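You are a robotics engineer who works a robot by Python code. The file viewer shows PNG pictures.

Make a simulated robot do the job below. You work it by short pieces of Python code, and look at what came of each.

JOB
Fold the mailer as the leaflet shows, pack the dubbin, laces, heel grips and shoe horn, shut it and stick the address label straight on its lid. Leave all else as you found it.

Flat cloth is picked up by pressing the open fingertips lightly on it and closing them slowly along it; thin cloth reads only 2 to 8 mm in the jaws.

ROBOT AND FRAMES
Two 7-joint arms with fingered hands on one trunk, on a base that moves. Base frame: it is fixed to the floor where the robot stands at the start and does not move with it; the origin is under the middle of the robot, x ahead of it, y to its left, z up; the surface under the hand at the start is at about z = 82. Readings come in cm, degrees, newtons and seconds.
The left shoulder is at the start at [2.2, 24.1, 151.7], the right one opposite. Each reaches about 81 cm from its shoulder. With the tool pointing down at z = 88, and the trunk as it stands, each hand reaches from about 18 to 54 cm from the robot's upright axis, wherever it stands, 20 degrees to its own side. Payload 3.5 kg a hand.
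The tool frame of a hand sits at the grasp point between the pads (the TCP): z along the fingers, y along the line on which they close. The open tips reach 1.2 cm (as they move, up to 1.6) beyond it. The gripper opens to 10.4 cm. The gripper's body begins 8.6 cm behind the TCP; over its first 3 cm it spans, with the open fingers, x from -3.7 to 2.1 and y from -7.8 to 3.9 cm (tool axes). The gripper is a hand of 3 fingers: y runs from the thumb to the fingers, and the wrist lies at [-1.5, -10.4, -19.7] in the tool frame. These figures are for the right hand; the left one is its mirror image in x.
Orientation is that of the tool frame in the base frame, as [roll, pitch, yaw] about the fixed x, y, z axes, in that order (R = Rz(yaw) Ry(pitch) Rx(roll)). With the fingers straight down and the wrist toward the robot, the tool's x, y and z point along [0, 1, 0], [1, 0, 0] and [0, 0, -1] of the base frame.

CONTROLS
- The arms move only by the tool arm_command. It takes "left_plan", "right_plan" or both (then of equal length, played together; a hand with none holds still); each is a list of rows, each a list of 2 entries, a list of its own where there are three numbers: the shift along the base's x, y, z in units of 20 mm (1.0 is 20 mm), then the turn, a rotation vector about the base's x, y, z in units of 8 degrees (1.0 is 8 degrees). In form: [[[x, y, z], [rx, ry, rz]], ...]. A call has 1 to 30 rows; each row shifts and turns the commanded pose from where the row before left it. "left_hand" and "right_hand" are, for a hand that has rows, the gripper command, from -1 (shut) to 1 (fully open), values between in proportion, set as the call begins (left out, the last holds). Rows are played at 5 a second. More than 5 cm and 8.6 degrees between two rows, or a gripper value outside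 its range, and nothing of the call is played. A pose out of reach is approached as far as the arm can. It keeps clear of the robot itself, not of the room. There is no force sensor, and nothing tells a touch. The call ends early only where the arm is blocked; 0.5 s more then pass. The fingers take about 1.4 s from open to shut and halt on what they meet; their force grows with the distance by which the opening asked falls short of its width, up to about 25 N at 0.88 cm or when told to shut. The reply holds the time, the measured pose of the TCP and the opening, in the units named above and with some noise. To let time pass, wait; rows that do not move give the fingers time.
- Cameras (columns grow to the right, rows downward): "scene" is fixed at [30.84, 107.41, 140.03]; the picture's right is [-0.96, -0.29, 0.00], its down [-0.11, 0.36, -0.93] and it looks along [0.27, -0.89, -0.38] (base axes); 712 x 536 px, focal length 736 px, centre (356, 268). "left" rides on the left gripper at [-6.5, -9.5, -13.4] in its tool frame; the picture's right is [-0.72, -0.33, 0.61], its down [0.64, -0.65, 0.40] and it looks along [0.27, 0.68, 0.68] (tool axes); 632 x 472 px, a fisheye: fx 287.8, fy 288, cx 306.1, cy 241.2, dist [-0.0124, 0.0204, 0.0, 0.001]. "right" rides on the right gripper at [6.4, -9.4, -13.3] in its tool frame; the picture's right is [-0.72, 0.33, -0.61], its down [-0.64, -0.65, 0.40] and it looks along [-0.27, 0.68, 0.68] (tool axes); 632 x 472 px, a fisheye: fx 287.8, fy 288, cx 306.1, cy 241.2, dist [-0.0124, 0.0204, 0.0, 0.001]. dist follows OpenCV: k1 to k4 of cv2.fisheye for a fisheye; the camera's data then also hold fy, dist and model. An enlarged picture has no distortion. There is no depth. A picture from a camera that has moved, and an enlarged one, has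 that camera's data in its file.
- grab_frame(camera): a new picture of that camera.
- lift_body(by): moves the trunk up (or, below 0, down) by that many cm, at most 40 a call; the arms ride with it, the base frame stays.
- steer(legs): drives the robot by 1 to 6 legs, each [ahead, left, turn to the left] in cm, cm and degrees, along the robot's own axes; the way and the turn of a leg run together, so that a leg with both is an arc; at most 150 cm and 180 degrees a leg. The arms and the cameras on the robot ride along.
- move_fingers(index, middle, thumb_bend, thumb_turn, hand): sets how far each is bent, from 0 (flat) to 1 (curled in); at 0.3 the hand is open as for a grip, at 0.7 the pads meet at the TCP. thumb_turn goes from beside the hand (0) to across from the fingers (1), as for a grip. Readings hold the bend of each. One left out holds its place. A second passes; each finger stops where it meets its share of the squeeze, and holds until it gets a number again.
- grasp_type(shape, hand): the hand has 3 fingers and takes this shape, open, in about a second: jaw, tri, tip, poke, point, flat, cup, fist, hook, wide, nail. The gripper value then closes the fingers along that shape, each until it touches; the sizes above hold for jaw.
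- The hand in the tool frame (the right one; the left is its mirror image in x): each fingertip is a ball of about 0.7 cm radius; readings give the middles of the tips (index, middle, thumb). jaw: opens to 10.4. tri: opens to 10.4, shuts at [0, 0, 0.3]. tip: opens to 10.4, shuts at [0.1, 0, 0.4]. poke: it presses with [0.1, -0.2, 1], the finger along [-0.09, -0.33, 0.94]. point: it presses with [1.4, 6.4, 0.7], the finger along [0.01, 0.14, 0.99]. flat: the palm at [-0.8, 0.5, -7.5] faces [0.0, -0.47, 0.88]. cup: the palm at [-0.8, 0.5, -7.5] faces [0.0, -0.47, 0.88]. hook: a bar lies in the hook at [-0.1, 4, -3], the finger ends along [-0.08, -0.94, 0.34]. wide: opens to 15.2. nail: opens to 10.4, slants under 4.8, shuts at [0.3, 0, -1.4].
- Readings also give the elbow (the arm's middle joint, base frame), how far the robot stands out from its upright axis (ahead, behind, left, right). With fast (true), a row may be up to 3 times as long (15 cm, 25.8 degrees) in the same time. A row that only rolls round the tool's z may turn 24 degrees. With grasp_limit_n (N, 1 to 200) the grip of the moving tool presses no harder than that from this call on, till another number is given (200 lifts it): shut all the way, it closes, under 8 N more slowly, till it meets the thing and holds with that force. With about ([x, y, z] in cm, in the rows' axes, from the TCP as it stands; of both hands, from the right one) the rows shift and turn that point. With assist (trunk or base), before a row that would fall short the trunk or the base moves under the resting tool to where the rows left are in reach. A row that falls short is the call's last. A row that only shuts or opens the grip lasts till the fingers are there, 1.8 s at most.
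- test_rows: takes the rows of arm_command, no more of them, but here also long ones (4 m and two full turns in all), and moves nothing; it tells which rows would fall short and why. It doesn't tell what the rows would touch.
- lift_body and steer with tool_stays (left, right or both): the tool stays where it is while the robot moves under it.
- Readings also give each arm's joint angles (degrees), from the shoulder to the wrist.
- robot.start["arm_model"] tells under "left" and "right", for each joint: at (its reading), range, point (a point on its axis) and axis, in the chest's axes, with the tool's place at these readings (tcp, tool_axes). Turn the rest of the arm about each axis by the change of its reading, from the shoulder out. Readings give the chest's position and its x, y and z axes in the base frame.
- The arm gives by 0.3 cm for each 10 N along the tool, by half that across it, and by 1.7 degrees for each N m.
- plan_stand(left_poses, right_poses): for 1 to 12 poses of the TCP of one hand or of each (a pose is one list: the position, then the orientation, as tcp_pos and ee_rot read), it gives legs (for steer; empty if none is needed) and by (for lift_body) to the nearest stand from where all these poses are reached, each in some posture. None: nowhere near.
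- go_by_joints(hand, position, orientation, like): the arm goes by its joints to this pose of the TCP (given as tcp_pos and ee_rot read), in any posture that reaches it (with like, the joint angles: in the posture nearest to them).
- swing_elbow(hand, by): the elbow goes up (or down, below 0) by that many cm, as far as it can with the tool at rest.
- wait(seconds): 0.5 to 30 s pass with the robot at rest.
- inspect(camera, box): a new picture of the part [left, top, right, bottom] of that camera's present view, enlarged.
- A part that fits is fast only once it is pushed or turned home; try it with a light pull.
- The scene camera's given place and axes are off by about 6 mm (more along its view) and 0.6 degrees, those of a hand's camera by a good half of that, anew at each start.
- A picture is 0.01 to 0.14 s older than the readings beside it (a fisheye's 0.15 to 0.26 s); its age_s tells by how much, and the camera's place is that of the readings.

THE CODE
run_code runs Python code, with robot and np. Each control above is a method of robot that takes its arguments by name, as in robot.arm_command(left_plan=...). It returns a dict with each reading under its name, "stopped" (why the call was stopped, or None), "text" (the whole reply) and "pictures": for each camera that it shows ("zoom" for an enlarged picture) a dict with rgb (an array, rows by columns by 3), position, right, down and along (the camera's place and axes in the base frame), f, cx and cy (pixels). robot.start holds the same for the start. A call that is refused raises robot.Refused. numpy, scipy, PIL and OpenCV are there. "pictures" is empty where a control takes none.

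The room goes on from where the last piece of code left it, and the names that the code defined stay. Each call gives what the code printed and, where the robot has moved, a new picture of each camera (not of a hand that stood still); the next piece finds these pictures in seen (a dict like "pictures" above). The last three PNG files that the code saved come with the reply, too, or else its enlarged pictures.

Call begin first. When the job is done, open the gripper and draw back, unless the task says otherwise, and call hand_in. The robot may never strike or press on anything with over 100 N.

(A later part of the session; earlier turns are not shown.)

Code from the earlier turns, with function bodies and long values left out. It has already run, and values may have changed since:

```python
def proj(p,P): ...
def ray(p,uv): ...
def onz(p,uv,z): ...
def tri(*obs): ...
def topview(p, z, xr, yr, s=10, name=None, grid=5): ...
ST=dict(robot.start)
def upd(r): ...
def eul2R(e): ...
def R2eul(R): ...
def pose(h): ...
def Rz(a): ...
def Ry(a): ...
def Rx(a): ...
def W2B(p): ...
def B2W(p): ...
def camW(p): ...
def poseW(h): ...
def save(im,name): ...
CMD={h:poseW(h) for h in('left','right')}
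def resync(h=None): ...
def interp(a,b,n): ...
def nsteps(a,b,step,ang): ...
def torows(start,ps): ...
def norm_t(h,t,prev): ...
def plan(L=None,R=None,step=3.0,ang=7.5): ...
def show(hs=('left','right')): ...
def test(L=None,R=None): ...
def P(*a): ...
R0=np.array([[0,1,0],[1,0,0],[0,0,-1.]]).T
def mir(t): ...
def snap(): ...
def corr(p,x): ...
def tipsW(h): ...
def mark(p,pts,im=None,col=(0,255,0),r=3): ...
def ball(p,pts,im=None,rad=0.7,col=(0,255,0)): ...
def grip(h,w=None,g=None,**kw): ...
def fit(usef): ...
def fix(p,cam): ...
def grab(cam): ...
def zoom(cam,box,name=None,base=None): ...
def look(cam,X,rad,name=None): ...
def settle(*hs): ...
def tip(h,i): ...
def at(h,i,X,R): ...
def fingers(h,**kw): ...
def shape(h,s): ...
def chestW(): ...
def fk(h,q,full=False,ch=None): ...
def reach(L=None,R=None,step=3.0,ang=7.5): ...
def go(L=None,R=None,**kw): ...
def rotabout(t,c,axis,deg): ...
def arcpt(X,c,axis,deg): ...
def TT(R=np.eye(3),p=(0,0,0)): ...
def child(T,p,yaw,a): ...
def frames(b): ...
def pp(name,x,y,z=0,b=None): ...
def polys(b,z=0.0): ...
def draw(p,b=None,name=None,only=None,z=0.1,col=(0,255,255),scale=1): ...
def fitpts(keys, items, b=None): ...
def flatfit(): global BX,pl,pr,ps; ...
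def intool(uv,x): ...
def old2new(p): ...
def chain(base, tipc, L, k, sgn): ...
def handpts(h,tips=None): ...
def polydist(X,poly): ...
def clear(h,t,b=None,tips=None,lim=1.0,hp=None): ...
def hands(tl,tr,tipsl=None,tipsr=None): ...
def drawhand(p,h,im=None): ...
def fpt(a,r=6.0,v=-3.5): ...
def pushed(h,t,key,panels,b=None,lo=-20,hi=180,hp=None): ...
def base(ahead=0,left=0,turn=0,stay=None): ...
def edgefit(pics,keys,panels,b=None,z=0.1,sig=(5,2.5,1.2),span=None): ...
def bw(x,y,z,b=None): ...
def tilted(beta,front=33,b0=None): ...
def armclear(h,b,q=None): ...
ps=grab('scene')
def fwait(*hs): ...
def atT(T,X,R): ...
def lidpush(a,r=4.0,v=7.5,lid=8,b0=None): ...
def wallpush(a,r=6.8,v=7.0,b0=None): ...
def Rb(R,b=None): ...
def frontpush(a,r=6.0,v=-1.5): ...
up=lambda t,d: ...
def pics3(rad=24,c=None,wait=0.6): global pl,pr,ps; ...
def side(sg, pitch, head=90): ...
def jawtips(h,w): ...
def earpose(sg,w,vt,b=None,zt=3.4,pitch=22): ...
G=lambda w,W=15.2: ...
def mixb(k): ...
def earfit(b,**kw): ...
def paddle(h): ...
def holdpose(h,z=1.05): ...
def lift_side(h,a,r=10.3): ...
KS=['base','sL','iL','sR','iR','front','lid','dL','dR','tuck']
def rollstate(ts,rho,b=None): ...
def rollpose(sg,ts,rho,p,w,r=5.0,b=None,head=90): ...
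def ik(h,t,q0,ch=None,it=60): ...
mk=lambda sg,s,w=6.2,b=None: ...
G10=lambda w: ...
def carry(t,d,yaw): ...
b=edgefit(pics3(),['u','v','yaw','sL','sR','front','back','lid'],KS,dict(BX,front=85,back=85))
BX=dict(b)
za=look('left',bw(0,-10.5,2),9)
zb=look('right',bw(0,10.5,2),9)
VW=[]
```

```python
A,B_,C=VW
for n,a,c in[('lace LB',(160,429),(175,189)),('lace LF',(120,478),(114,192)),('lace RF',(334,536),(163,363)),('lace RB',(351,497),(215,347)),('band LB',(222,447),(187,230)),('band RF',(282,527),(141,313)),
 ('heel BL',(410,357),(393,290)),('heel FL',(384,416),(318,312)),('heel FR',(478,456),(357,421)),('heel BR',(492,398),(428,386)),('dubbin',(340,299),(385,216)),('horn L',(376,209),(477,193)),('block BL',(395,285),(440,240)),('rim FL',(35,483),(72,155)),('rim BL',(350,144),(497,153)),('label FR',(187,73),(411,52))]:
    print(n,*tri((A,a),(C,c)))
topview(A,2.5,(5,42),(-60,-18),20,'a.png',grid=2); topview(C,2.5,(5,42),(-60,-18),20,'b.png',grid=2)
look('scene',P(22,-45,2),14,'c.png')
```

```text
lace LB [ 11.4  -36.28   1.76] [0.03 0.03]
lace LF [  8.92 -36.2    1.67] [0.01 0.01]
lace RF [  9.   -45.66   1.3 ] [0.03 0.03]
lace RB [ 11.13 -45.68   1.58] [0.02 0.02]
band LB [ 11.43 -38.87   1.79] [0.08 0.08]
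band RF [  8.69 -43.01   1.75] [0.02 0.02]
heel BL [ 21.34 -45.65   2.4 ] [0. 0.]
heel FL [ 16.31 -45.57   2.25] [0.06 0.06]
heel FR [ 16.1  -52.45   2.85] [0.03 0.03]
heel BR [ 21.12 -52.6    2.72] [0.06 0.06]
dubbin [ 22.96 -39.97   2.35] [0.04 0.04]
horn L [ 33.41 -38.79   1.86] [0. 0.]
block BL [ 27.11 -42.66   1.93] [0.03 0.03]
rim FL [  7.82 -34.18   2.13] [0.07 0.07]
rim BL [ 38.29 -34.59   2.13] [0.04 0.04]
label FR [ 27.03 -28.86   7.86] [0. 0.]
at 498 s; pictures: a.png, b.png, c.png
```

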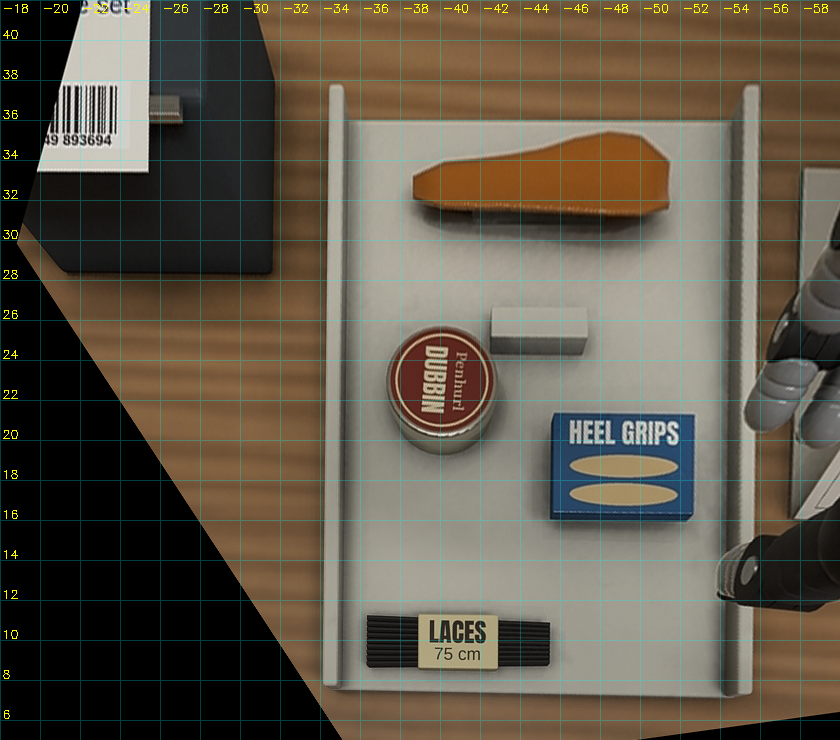

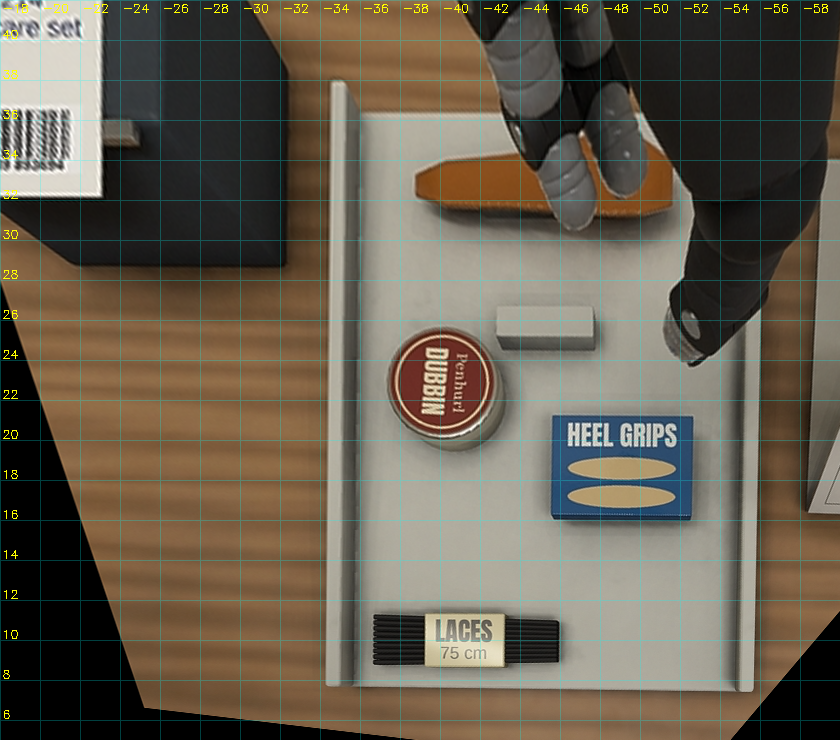

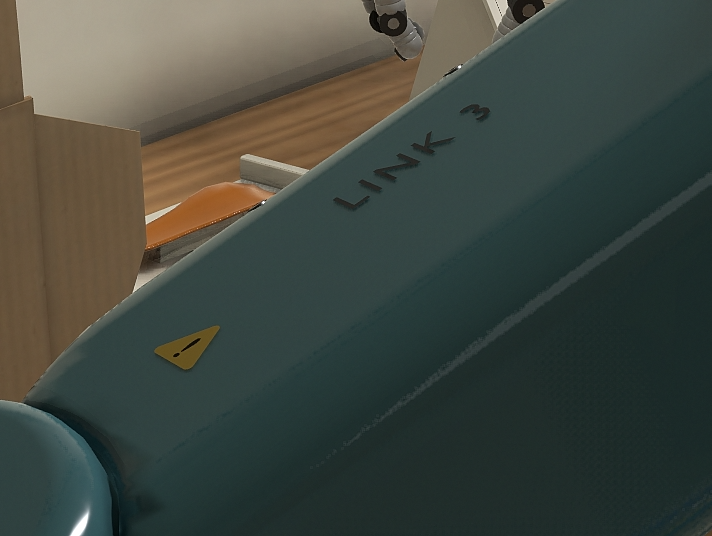

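```python
go(R=(P(14,-40,11),Rz(10)@R0))
base(0,0,-7,'both'); base(-1,-13,0,'both'); show()
BXo=dict(BX,sL=88,sR=88)
for n,X,w,p in[('dub',(-0.9,-5.2,1.6),6.6,0),('dub',(-0.9,-5.2,1.6),6.6,-8),('lace',(-1,3.4,1.5),3.8,0),('lace',(-1,3.4,1.5),3.8,-6),('heel',(-0.8,4,2.2),6.2,-6),('horn',(3.0,0,1.7),4.4,20),('horn',(3.4,0,1.7),4.4,28)]:
    t=(bw(*X),Ry(-p)@R0); print(n,p,clear('right',t,BXo,tips=jawtips('right',w),lim=1.2))
for X in[(22.95,-40,1.9),(10.1,-41,1.8),(18.8,-49.1,2.5),(33.3,-46,2.5)]: print(reach(R=[(P(*X)+P(0,0,8),R0),P(*X)])[:150])
print(reach(R=[(P(2,-20,13),R0),bw(-1,4,13),bw(-1,4,1.5)])[:200])
```

```text
right p [ 14.05 -40.03  10.83] err [ 0.05 -0.03 -0.17] ang 0.2 w 3.6 q [ 24 100 -59 107  44 -20  60]
robot [-40.41  -3.89] 14.500000000000002
robot [-38.26 -16.8 ] 15.100000000000001
left p [-5.89 25.93 13.07] err [0. 0. 0.] ang 0.0 w 3.43 q [ 46  73 -56 100 104 -53 -53]
right p [ 13.89 -39.9   10.98] err [0. 0. 0.] ang 0.0 w 3.6 q [ 29  72 -46 118  35 -57  57]
dub 0 {'base': ('m3', 0.2), 'front': ('t2', 0.8), 'table': ('m3', 0.5)}
dub -8 {'base': ('m3', -0.4), 'table': ('m3', -0.1)}
lace 0 {'base': ('m3', 0.0), 'table': ('m3', 0.4)}
lace -6 {'base': ('m3', -0.2), 'table': ('m3', 0.1)}
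heel -6 {'base': ('m3', 0.4), 'table': ('m3', 0.7)}
horn 20 {'base': ('t3', -0.6), 'back': ('m2', 0.1), 'lid': ('m1', 0.9), 'table': ('t3', -0.3)}
horn 28 {'base': ('t3', -0.8), 'front': ('wrist', 0.6), 'back': ('m2', 0.1), 'lid': ('m1', 0.9), 'table': ('t3', -0.7)}
every row is in reach
right fingertips at the last pose, as now bent (base frame): [[72.1, -36.3, 83.4], [71.3, -37.8, 83.5], [67.2, -34.9, 83.5]]
every row is in reach
right fingertips at the last pose, as now bent (base frame): [[59.8, -32.3, 83.3], [59.1, -33.8, 83.4], [55.0, -30.9, 83.4]]
every row is in reach
right fingertips at the last pose, as now bent (base frame): [[64.8, -43.1, 84.0], [64.0, -44.6, 84.1], [59.9, -41.7, 84.1]]
every row is in reach
right fingertips at the last pose, as now bent (base frame): [[79.4, -45.8, 84.0], [78.6, -47.3, 84.1], [74.5, -44.4, 84.1]]
every row is in reach
right fingertips at the last pose, as now bent (base frame): [[70.3, 12.1, 83.0], [69.6, 10.6, 83.1], [65.5, 13.5, 83.1]]
at 505 s; pictures: scene, right
```

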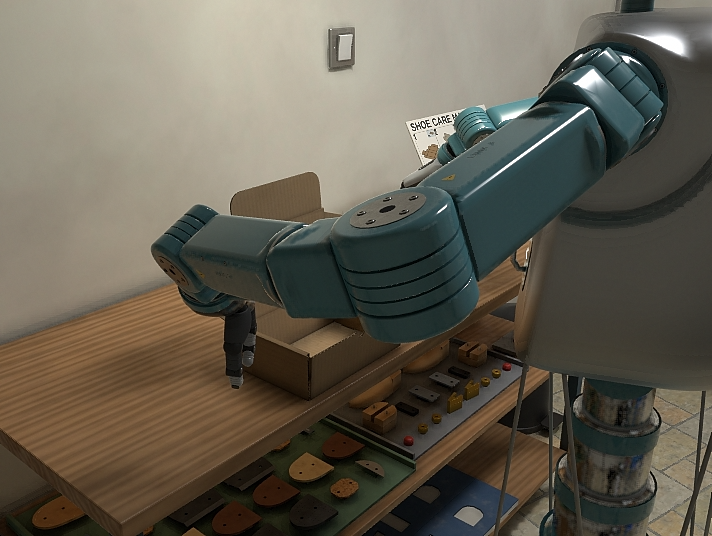

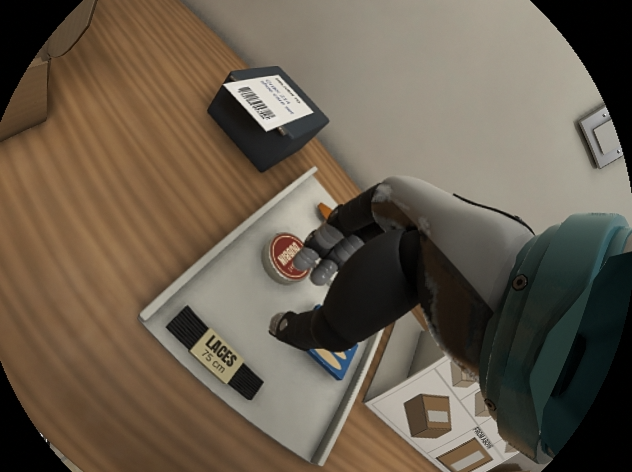

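```python
grip('right',7.8)
X=P(22.95,-39.9,1.9)
go(R=[(X+P(0,0,7),R0),X+P(0,0,3.5)]); settle('right'); go(R=X,step=0.8)
look('right',X,7,'a.png')
grip('right',g=-1,grasp_limit_n=12); fwait('right'); print(ST['right_width'])
go(R=X+P(0,0,3),step=0.8); go(R=X+P(0,0,11)); print(ST['right_width'])
look('right',poseW('right')[0],7,'b.png')
```

```text
right w 7.63 tips [[0.59, 4.58, 0.38], [-1.12, 4.61, 0.43], [0.0, -4.64, 0.28]] bend [0.4, 0.4, 0.41, 0.99]
right p [ 23.08 -39.89   5.37] err [ 0.13  0.01 -0.03] ang 0.5 w 7.63 q [ 37  53 -47  90  31 -56  51]
right p [ 22.89 -40.03   5.31] err [-0.06 -0.13 -0.09] ang 0.4 w 7.63 q [ 36  53 -47  90  30 -57  52]
right p [ 22.9  -40.02   1.88] err [-0.05 -0.12 -0.02] ang 0.5 w 7.63 q [ 35  50 -48  85  27 -52  52]
right w 5.86 tips [[0.55, 3.42, 0.38], [-1.14, 3.6, 0.32], [0.04, -3.81, 0.31]] bend [0.49, 0.48, 0.47, 1.0]
right [[0.6, 3.01, 0.37], [-1.09, 2.94, 0.41], [0.03, -3.32, 0.32]] [0.52, 0.53, 0.51, 1.0]
4.8
right p [ 22.76 -40.03   4.74] err [-0.19 -0.13 -0.16] ang 0.2 w 4.8 q [ 37  53 -48  90  30 -56  53]
right p [ 22.88 -39.9   12.9 ] err [-0.07  0.    0.  ] ang 0.2 w 4.8 q [ 42  58 -44  99  37 -66  51]
4.8
at 515 s; pictures: scene, right, a.png, b.png
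```

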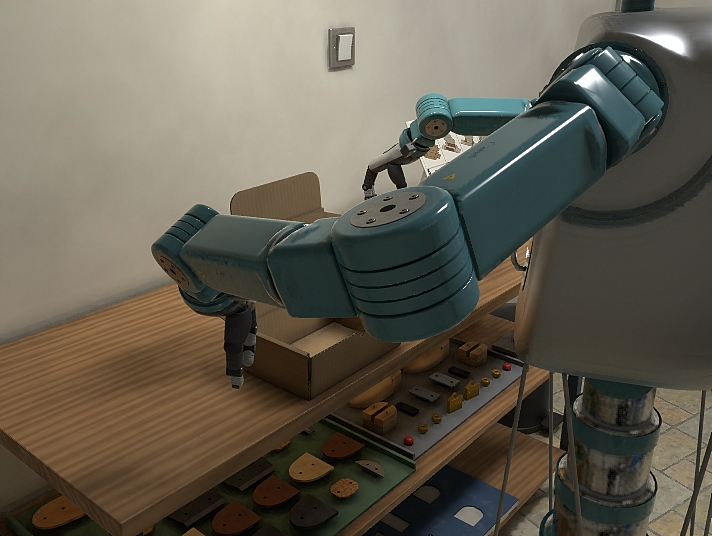

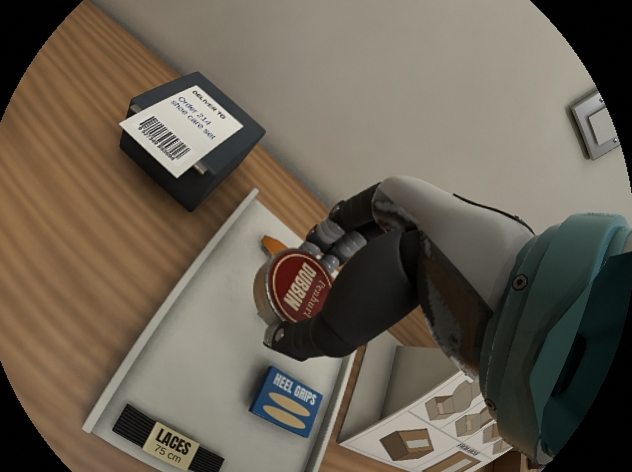

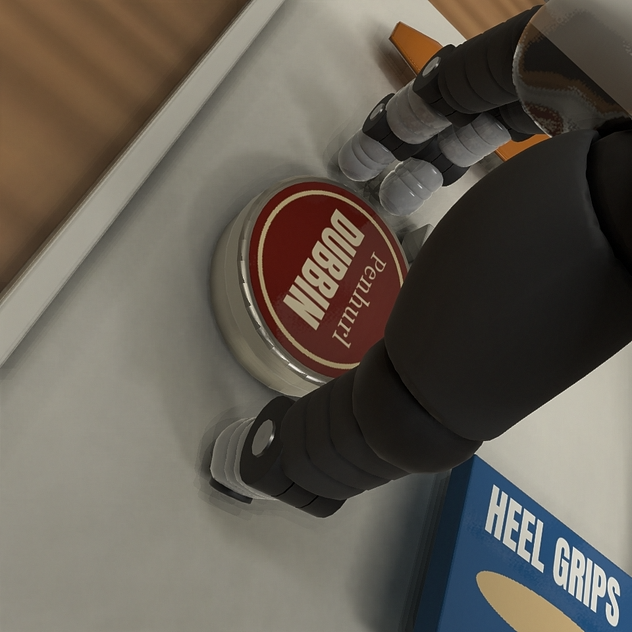

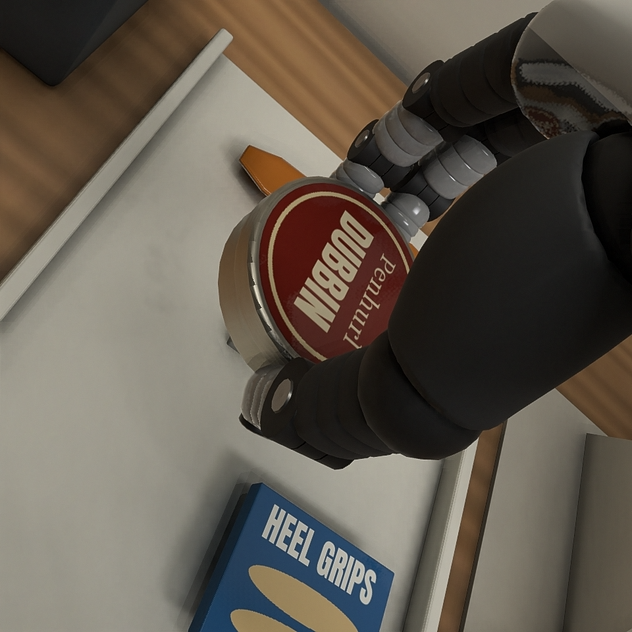

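```python
def place(X,w,R=R0,via=12):
    X=np.asarray(X,float)
    go(R=[(P(3.5,-28,via),R),(P(X[0],X[1],via),R),(X+P(0,0,3),R)],step=2.5); settle('right'); go(R=(X,R),step=0.7)
    grip('right',w); fwait('right'); go(R=(X+P(0,0,2),R),step=0.8,quiet=True); go(R=(P(X[0]-0.5,X[1],via),R),quiet=True)
place(bw(-0.7,-5.2,1.62),6.5)
look('right',bw(0,0,2),14,'a.png'); look('left',bw(0,0,2),14,'b.png')
```

```text
right p [ 2.79 -5.3   4.69] err [-0.36 -0.08  0.07] ang 0.2 w 4.74 q [ 40   6 -72  95  -1 -98  84]
right p [ 3.3  -5.33  4.44] err [ 0.15 -0.1  -0.18] ang 0.2 w 4.73 q [ 40   6 -72  94  -1 -97  84]
right p [ 3.36 -5.21  1.69] err [0.2  0.02 0.07] ang 0.2 w 4.73 q [ 38   6 -72  90  -3 -92  85]
right w 6.6 tips [[0.53, 4.01, 0.46], [-1.1, 3.9, 0.36], [0.0, -4.08, 0.33]] bend [0.44, 0.45, 0.45, 1.0]
right [[0.58, 4.02, 0.39], [-1.1, 3.9, 0.36], [0.0, -4.08, 0.33]] [0.44, 0.45, 0.45, 1.0]
at 526 s; pictures: scene, right, a.png, b.png
```

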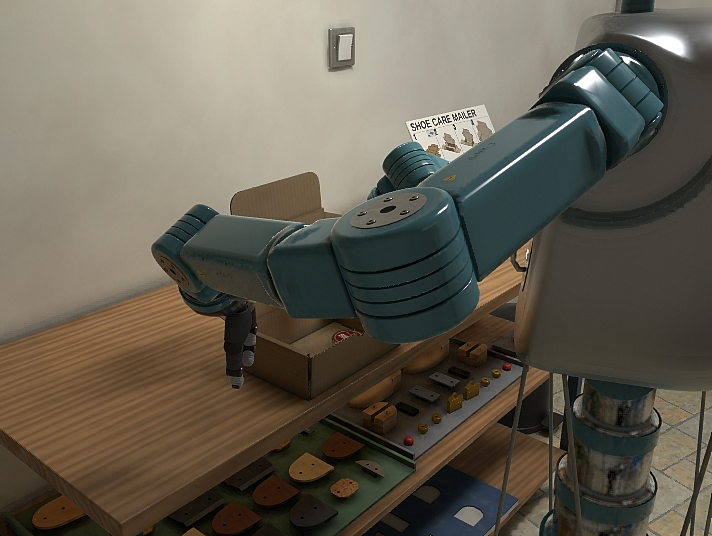

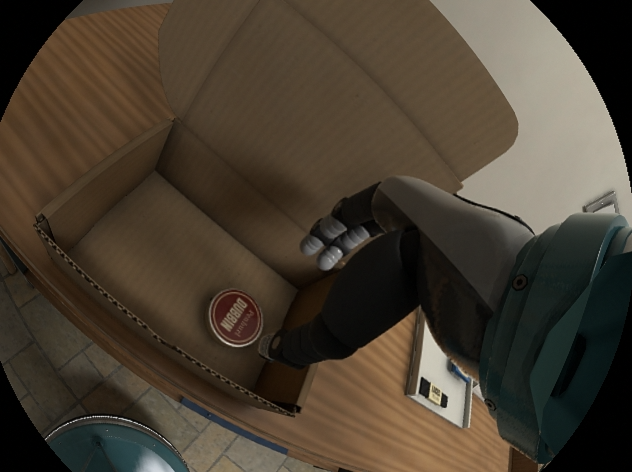

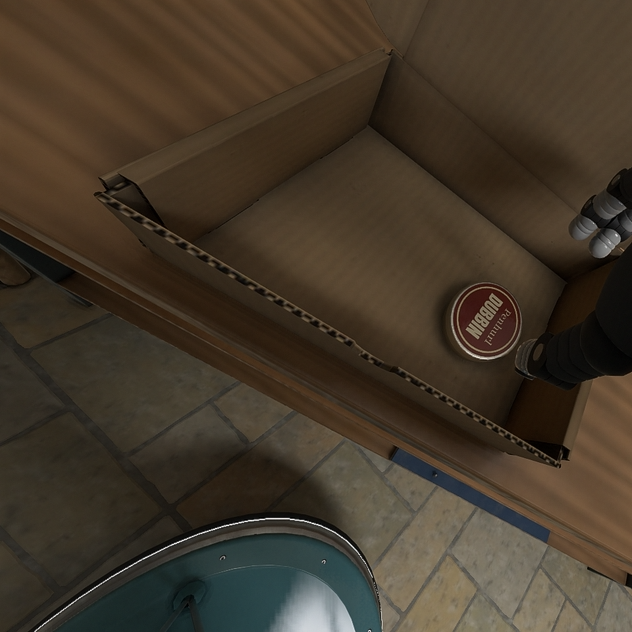

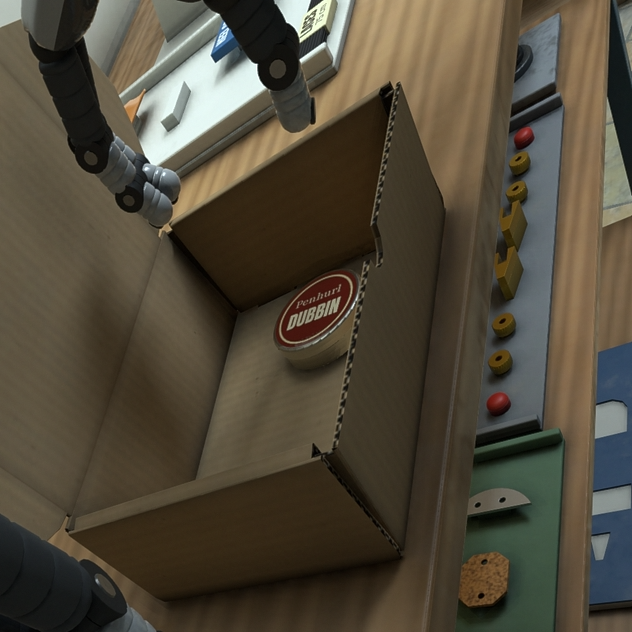

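```python
def pick(X,w,R=R0,n=12,img='a.png'):
    X=np.asarray(X,float)
    go(R=[(P(3.5,-28,12),R0),(X+P(0,0,7),R),(X+P(0,0,3),R)],gr=G10(w)); settle('right'); go(R=(X,R),step=0.7)
    look('right',X,7,img)
    grip('right',g=-1,grasp_limit_n=n); fwait('right'); print(ST['right_width'])
    go(R=(X+P(0,0,2.4),R),step=0.8); print(ST['right_width'])
pick(P(10.1,-40.7,1.8),4.6)
look('right',poseW('right')[0],7,'b.png')
```

```text
right p [ 10.33 -40.57   4.69] err [ 0.23  0.13 -0.11] ang 0.3 w 4.55 q [ 20  69 -50 118  17 -60  76]
right p [ 10.06 -40.88   4.77] err [-0.04 -0.18 -0.03] ang 0.3 w 4.55 q [ 20  69 -50 119  17 -59  77]
right p [ 10.09 -40.84   1.95] err [-0.01 -0.14  0.15] ang 0.4 w 4.55 q [ 18  66 -51 114  14 -56  77]
right w 2.65 tips [[0.61, 1.84, 0.38], [-1.08, 1.89, 0.45], [0.01, -2.13, 0.21]] bend [0.61, 0.61, 0.59, 1.0]
right [[0.62, 1.78, 0.42], [-1.11, 1.95, 0.38], [0.04, -1.91, 0.22]] [0.62, 0.61, 0.6, 1.0]
2.6
right p [ 10.   -40.89   4.25] err [-0.1  -0.19  0.05] ang 0.5 w 2.59 q [ 19  69 -49 118  17 -58  76]
2.59
at 535 s; pictures: scene, right, a.png, b.png
```

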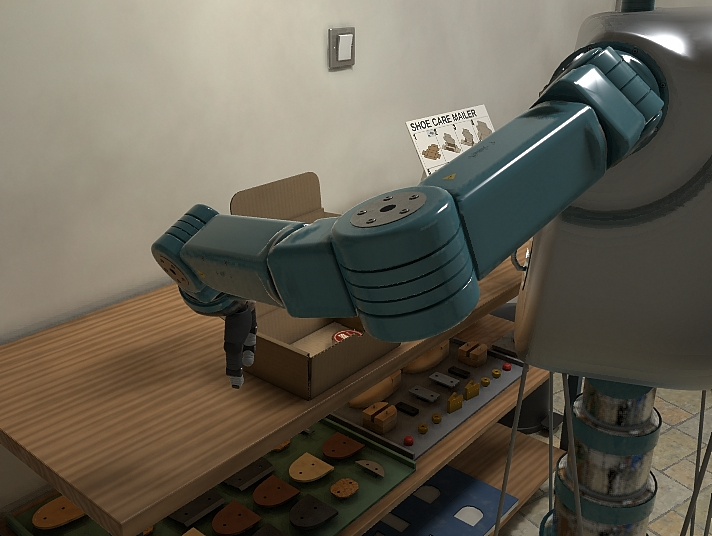

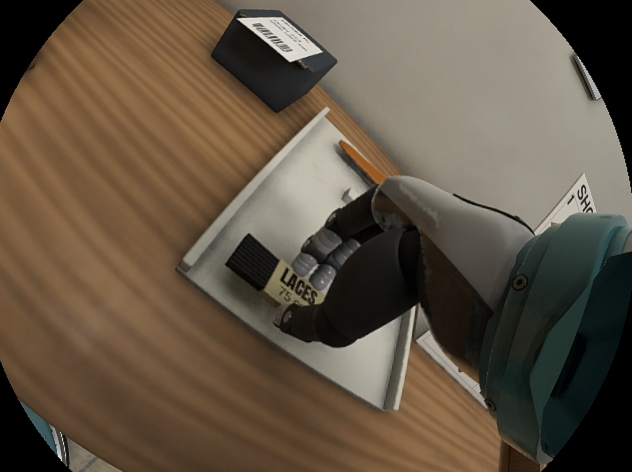

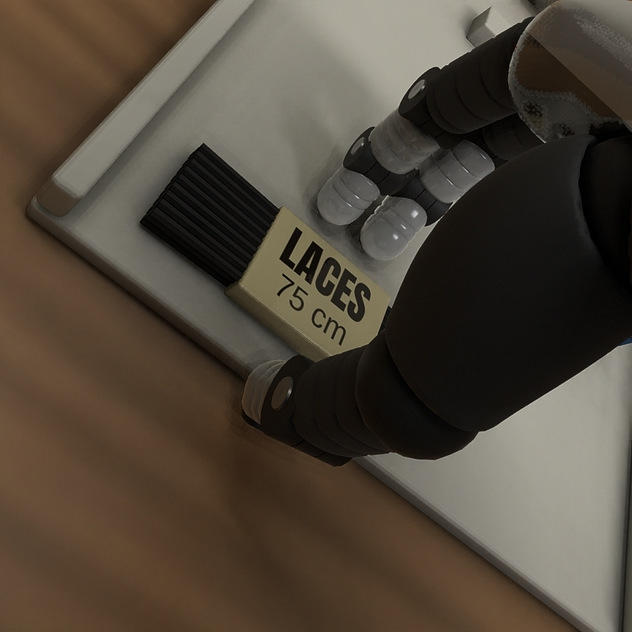

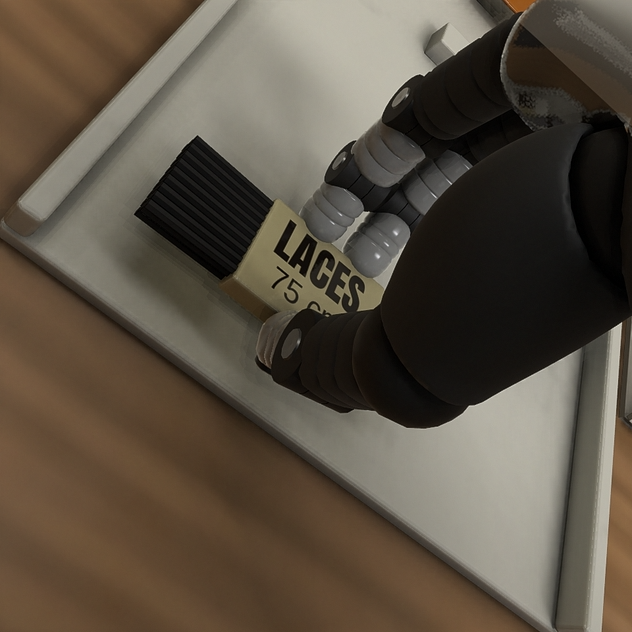

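```python
go(R=P(9,-40,12),quiet=True)
place(bw(-1.0,3.5,1.58),3.9)
look('right',bw(0,0,2),14,'c.png')
pick(P(18.75,-48.9,2.55),7.2)
look('right',poseW('right')[0],7,'b.png')
```

```text
right p [2.65 3.5  4.63] err [-0.13  0.03  0.05] ang 0.4 w 2.59 q [ 56  -8 -87  73  14 -91  97]
right p [2.77 3.45 4.53] err [-0.01 -0.02 -0.05] ang 0.5 w 2.59 q [ 56  -8 -87  73  14 -91  97]
right p [2.84 3.49 1.5 ] err [ 0.06  0.02 -0.08] ang 0.4 w 2.59 q [ 53  -9 -88  68  12 -86  98]
right w 3.91 tips [[0.6, 2.62, 0.4], [-1.18, 2.65, 0.38], [0.03, -2.65, 0.26]] bend [0.55, 0.55, 0.55, 1.0]
right [[0.56, 2.7, 0.35], [-1.12, 2.7, 0.43], [0.03, -2.65, 0.26]] [0.55, 0.55, 0.55, 1.0]
right p [ 18.53 -49.12   5.52] err [-0.22 -0.22 -0.03] ang 0.3 w 7.0 q [ 61  75 -90  97  36 -37  69]
right p [ 19.01 -49.02   5.47] err [ 0.26 -0.12 -0.08] ang 0.3 w 7.0 q [ 61  74 -90  96  36 -37  69]
right p [ 18.97 -48.72   2.69] err [0.22 0.18 0.14] ang 0.4 w 7.0 q [ 58  71 -90  92  32 -35  72]
right w 4.49 tips [[0.62, 2.84, 0.38], [-1.14, 2.93, 0.46], [0.01, -3.16, 0.22]] bend [0.53, 0.53, 0.52, 1.0]
right [[0.62, 2.78, 0.42], [-1.14, 2.93, 0.46], [0.01, -3.16, 0.22]] [0.54, 0.53, 0.54, 1.0]
4.31
right p [ 18.92 -48.81   5.04] err [0.17 0.09 0.09] ang 0.3 w 4.29 q [ 60  74 -89  96  35 -37  69]
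4.29
at 556 s; pictures: scene, right, c.png, a.png, b.png
```

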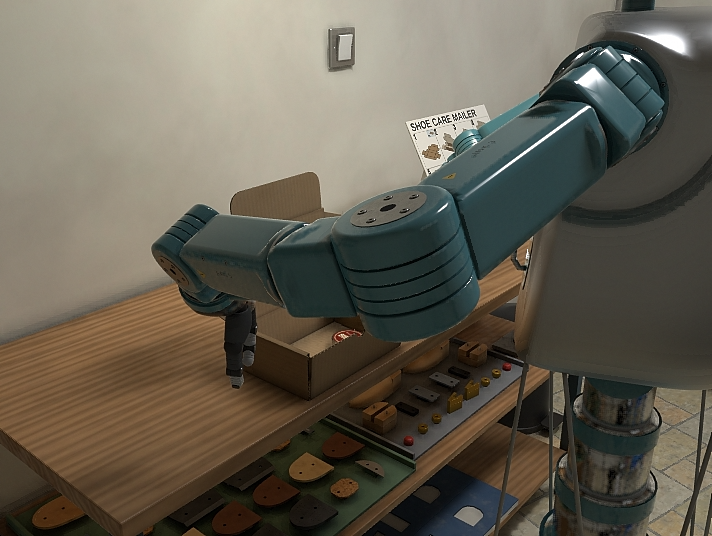

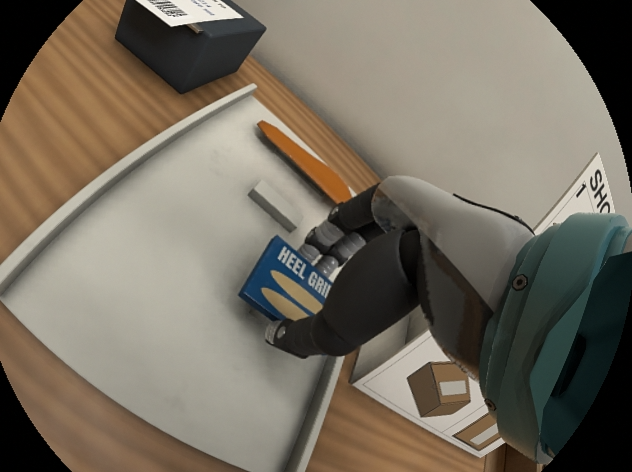

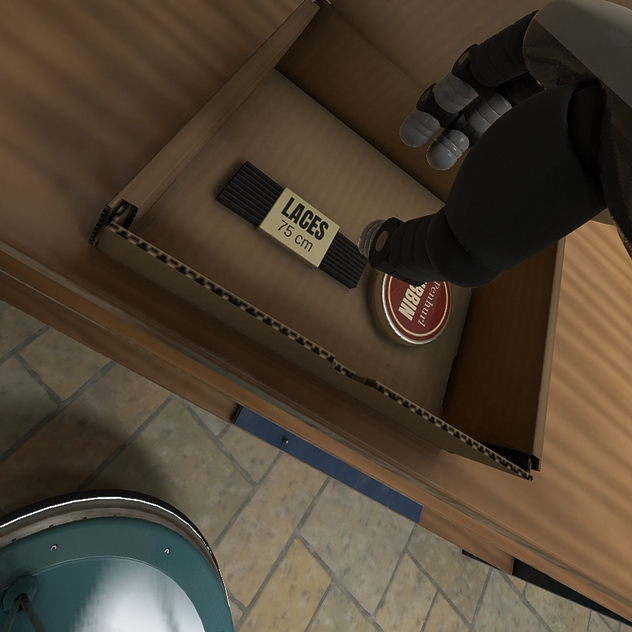

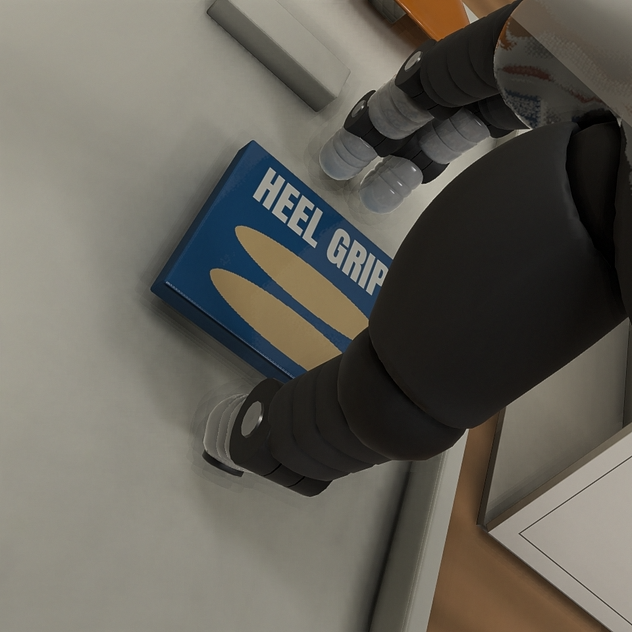

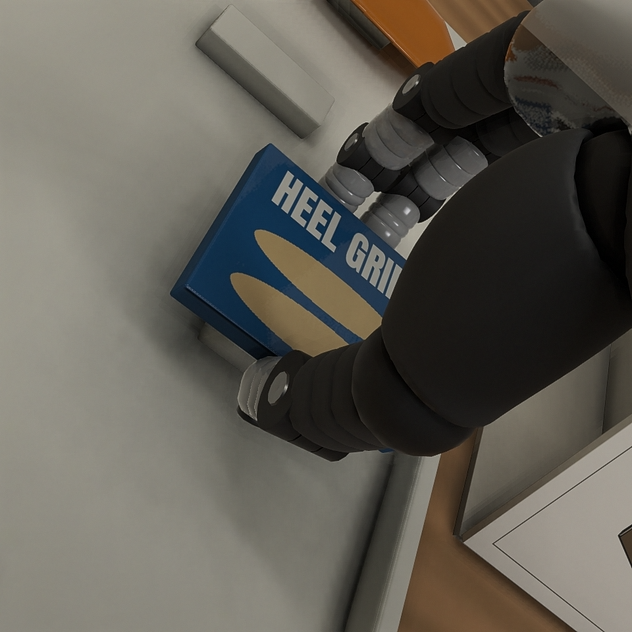

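```python
go(R=[P(18,-48,11),P(10,-40,12)],quiet=True)
place(bw(-1.0,3.6,2.3),6.1)
look('right',bw(0,0,2),14,'c.png')
go(R=[(P(3.5,-28,12),R0),(P(24,-48,11),Rz(-10)@R0)],quiet=True); upd(robot.wait(seconds=0.5)); h1=look('right',P(33,-45,2),8,'a.png')
go(R=(P(32,-52,10),Rz(20)@R0),quiet=True); upd(robot.wait(seconds=0.5)); h2=look('right',P(33,-45,2),8,'b.png')
```

```text
right p [3.07 3.62 5.39] err [0.29 0.05 0.09] ang 0.2 w 4.37 q [ 62  -9 -93  73  22 -91 102]
right p [2.67 3.63 5.19] err [-0.11  0.06 -0.11] ang 0.2 w 4.37 q [ 61  -8 -93  74  21 -90 102]
right p [2.7  3.67 2.39] err [-0.08  0.1   0.09] ang 0.2 w 4.37 q [ 58  -9 -93  69  18 -87 101]
right w 5.92 tips [[0.61, 3.69, 0.38], [-1.16, 3.68, 0.41], [0.01, -3.9, 0.33]] bend [0.47, 0.47, 0.48, 1.0]
right [[0.61, 3.69, 0.38], [-1.16, 3.68, 0.41], [0.01, -3.9, 0.33]] [0.47, 0.47, 0.48, 1.0]
at 576 s; pictures: scene, right, c.png, a.png, b.png
```

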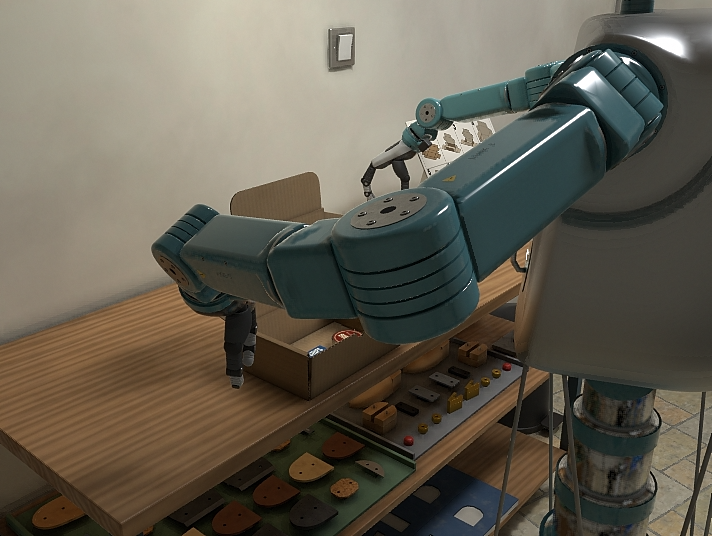

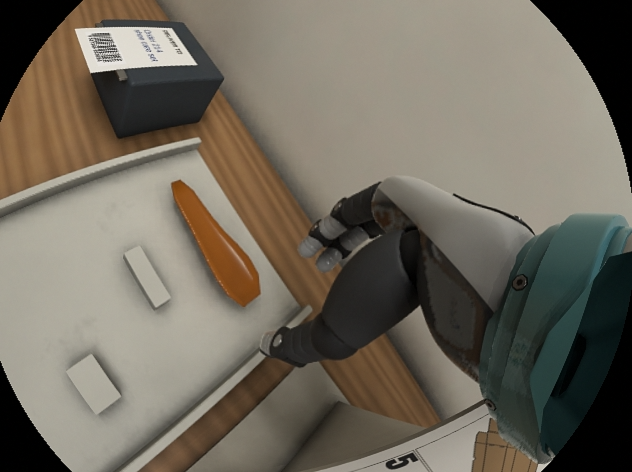

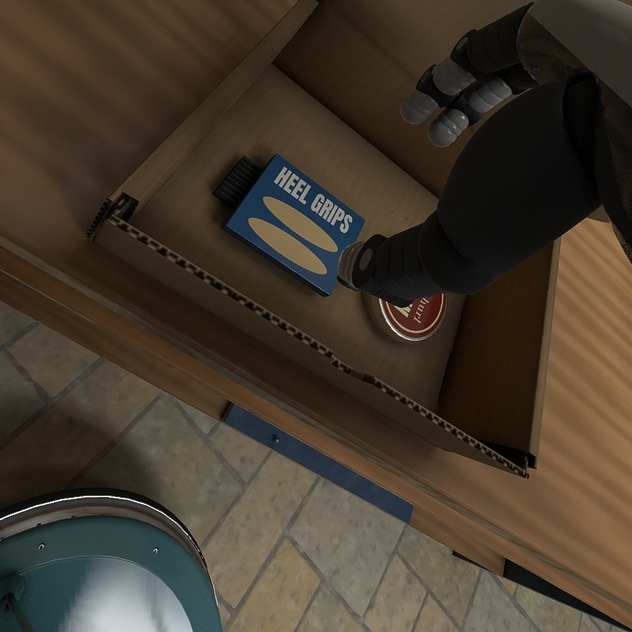

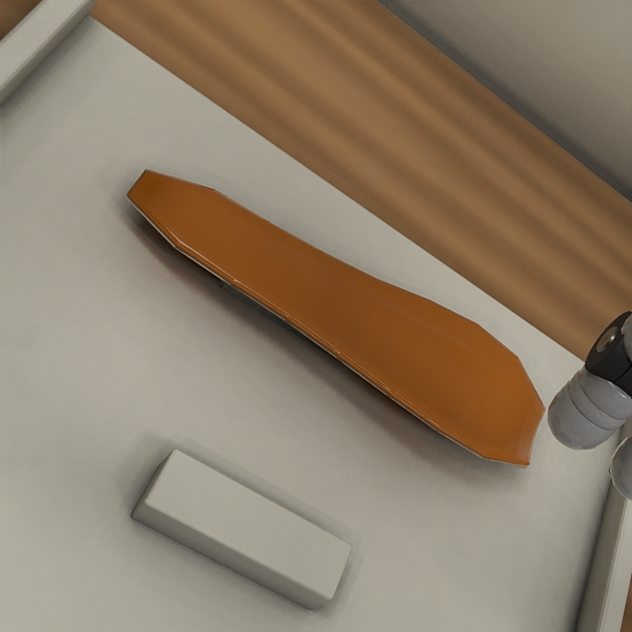

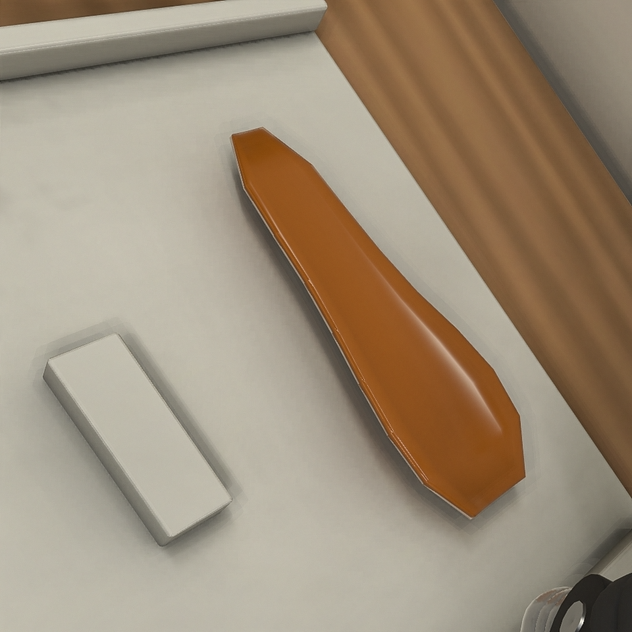

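```python
for a,c in[((128,195),(232,135)),((146,170),(264,128)),((180,247),(246,187)),((215,189),(314,167)),((481,458),(425,484)),((528,465),(473,517)),((545,407),(525,477)),((517,356),(520,416)),((476,322),(495,372))]:
    print(*tri((h1,a),(h2,c)))
topview(h1,2.3,(29,38),(-53,-37),50,'a.png',grid=1)
for p,u in((0,1.0),(10,2.2),(15,2.6),(20,3.0)):
    t=(bw(u,-0.5,1.9),Ry(-p)@R0); print(p,clear('right',t,BXo,tips=jawtips('right',4.0),lim=1.2))
```

```text
[ 32.82 -38.53   2.05] [0.02 0.02]
[ 33.88 -38.52   1.96] [0.01 0.01]
[ 32.14 -40.22   2.26] [0.01 0.01]
[ 34.49 -40.17   2.09] [0.02 0.02]
[ 31.38 -49.95   2.37] [0.02 0.02]
[ 32.06 -51.5    2.3 ] [0.01 0.01]
[ 34.31 -51.56   2.23] [0.04 0.04]
[ 35.16 -49.95   2.57] [0.01 0.01]
[ 35.47 -48.37   2.42] [0.04 0.04]
0 {'base': ('m3', 0.4), 'back': ('m1', 1.1), 'table': ('m3', 0.8)}
10 {'base': ('t3', 0.1), 'back': ('m1', 0.6), 'table': ('t3', 0.4)}
15 {'base': ('t3', -0.2), 'back': ('m2', 0.5), 'lid': ('m1', 1.1), 'table': ('t3', 0.2)}
20 {'base': ('t3', -0.4), 'back': ('m2', 0.3), 'lid': ('m1', 0.9), 'table': ('t3', -0.0)}
at 576 s; pictures: a.png
```

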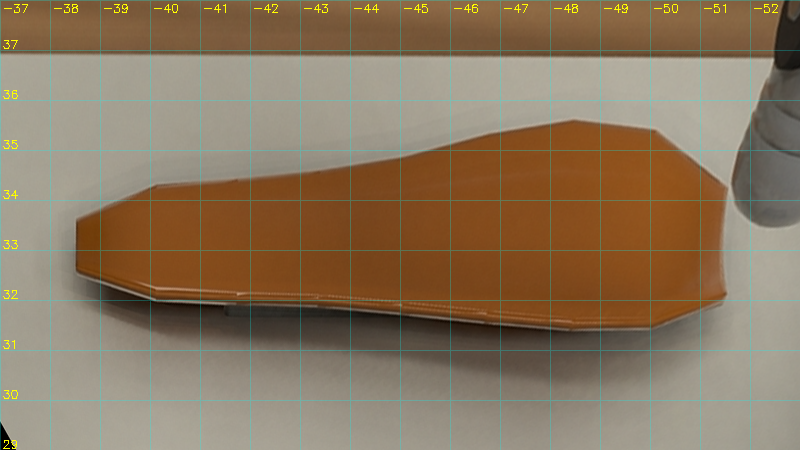

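```python
X=P(33.3,-45.3,2.5)
go(R=[(P(32,-47,9),R0),X+P(0,0,3)],gr=G10(5.6)); settle('right'); go(R=X,step=0.7)
look('right',X,7,'a.png')
grip('right',g=-1,grasp_limit_n=8); fwait('right'); print(ST['right_width'])
go(R=X+P(0,0,2.4),step=0.8); print(ST['right_width'])
look('right',poseW('right')[0],7,'b.png')
```

```text
right p [ 33.12 -45.36   5.51] err [-0.18 -0.06  0.01] ang 0.2 w 5.6 q [ 72  47 -94  52  68 -32  36]
right p [ 33.31 -45.27   5.54] err [0.01 0.03 0.04] ang 0.3 w 5.6 q [ 72  47 -94  51  68 -31  36]
right p [ 33.39 -45.17   2.48] err [ 0.09  0.13 -0.02] ang 0.3 w 5.6 q [ 68  43 -93  44  71 -27  31]
right w 2.03 tips [[0.6, 1.34, 0.33], [-1.12, 1.51, 0.31], [-0.04, -1.84, 0.17]] bend [0.65, 0.65, 0.61, 1.0]
right [[0.57, 1.25, 0.45], [-1.08, 1.16, 0.3], [-0.06, -1.41, 0.17]] [0.67, 0.67, 0.63, 1.0]
1.47
right p [ 33.28 -45.19   5.01] err [-0.02  0.11  0.11] ang 0.4 w 0.01 q [ 72  46 -96  50  69 -30  36]
0.01
at 584 s; pictures: scene, right, a.png, b.png
```

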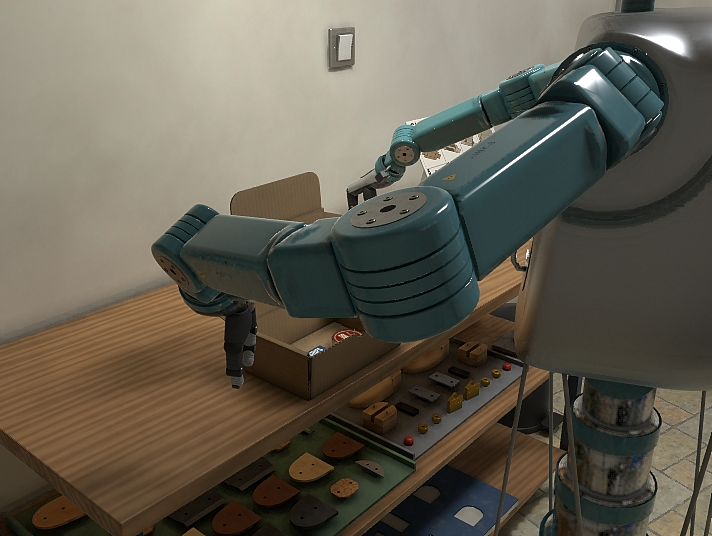

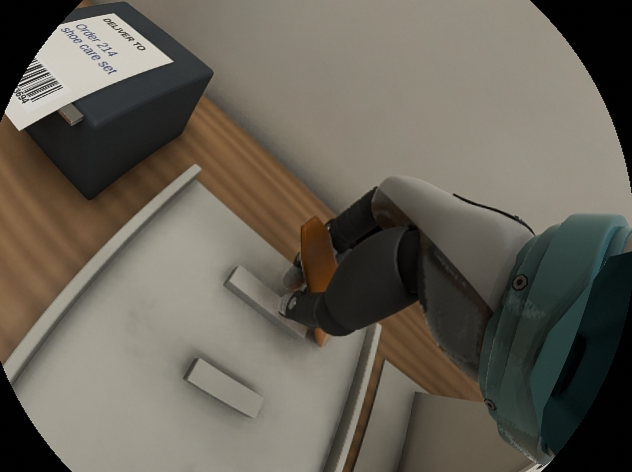

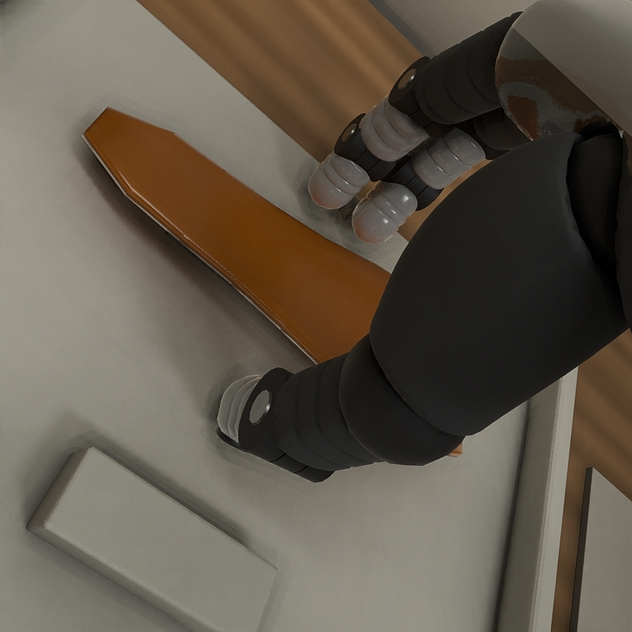

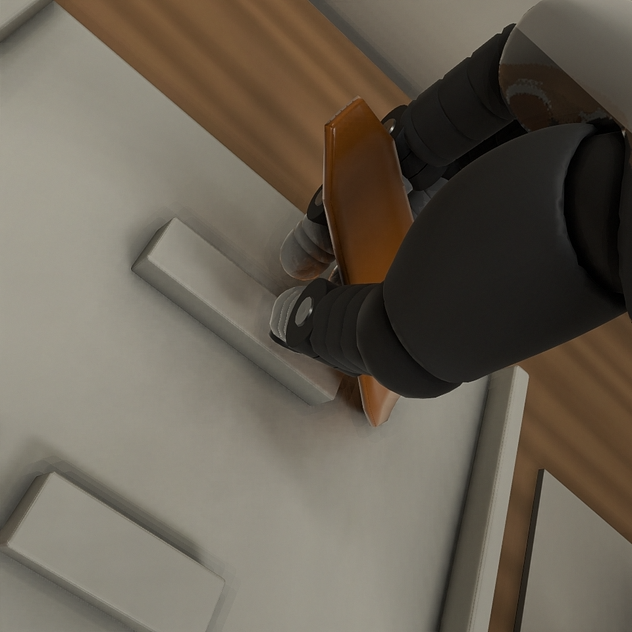

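```python
show()
print(tipsW('right'))
pr=grab('right'); ps=grab('scene')
save(pr['rgb'],'r.png') if False else None
```

```text
left p [-5.9  26.08 13.09] err [-0.01  0.15  0.02] ang 0.1 w 3.43 q [ 46  73 -56 100 104 -53 -53]
right p [ 33.28 -45.19   5.01] err [-0.02  0.11  0.11] ang 0.4 w 0.01 q [ 72  46 -96  50  69 -30  36]
[[ 33.72 -44.61   4.6 ]
 [ 33.86 -46.24   4.56]
 [ 32.36 -45.11   4.74]]
at 584 s; pictures: none, as the robot has not moved
```

```python
a=look('right',P(33.3,-45.3,3.5),9,'a.png'); b=look('scene',P(33.3,-45.3,3.5),11,'b.png'); c=look('left',P(33.3,-45.3,3.5),12,'c.png')
print(a['position'],b['position'],c['position'])
```

```text
[ 23.61 -38.52  18.5 ] [-67.71  77.8   58.2 ] [-16.9   29.    25.48]
at 584 s; pictures: a.png, b.png, c.png
```

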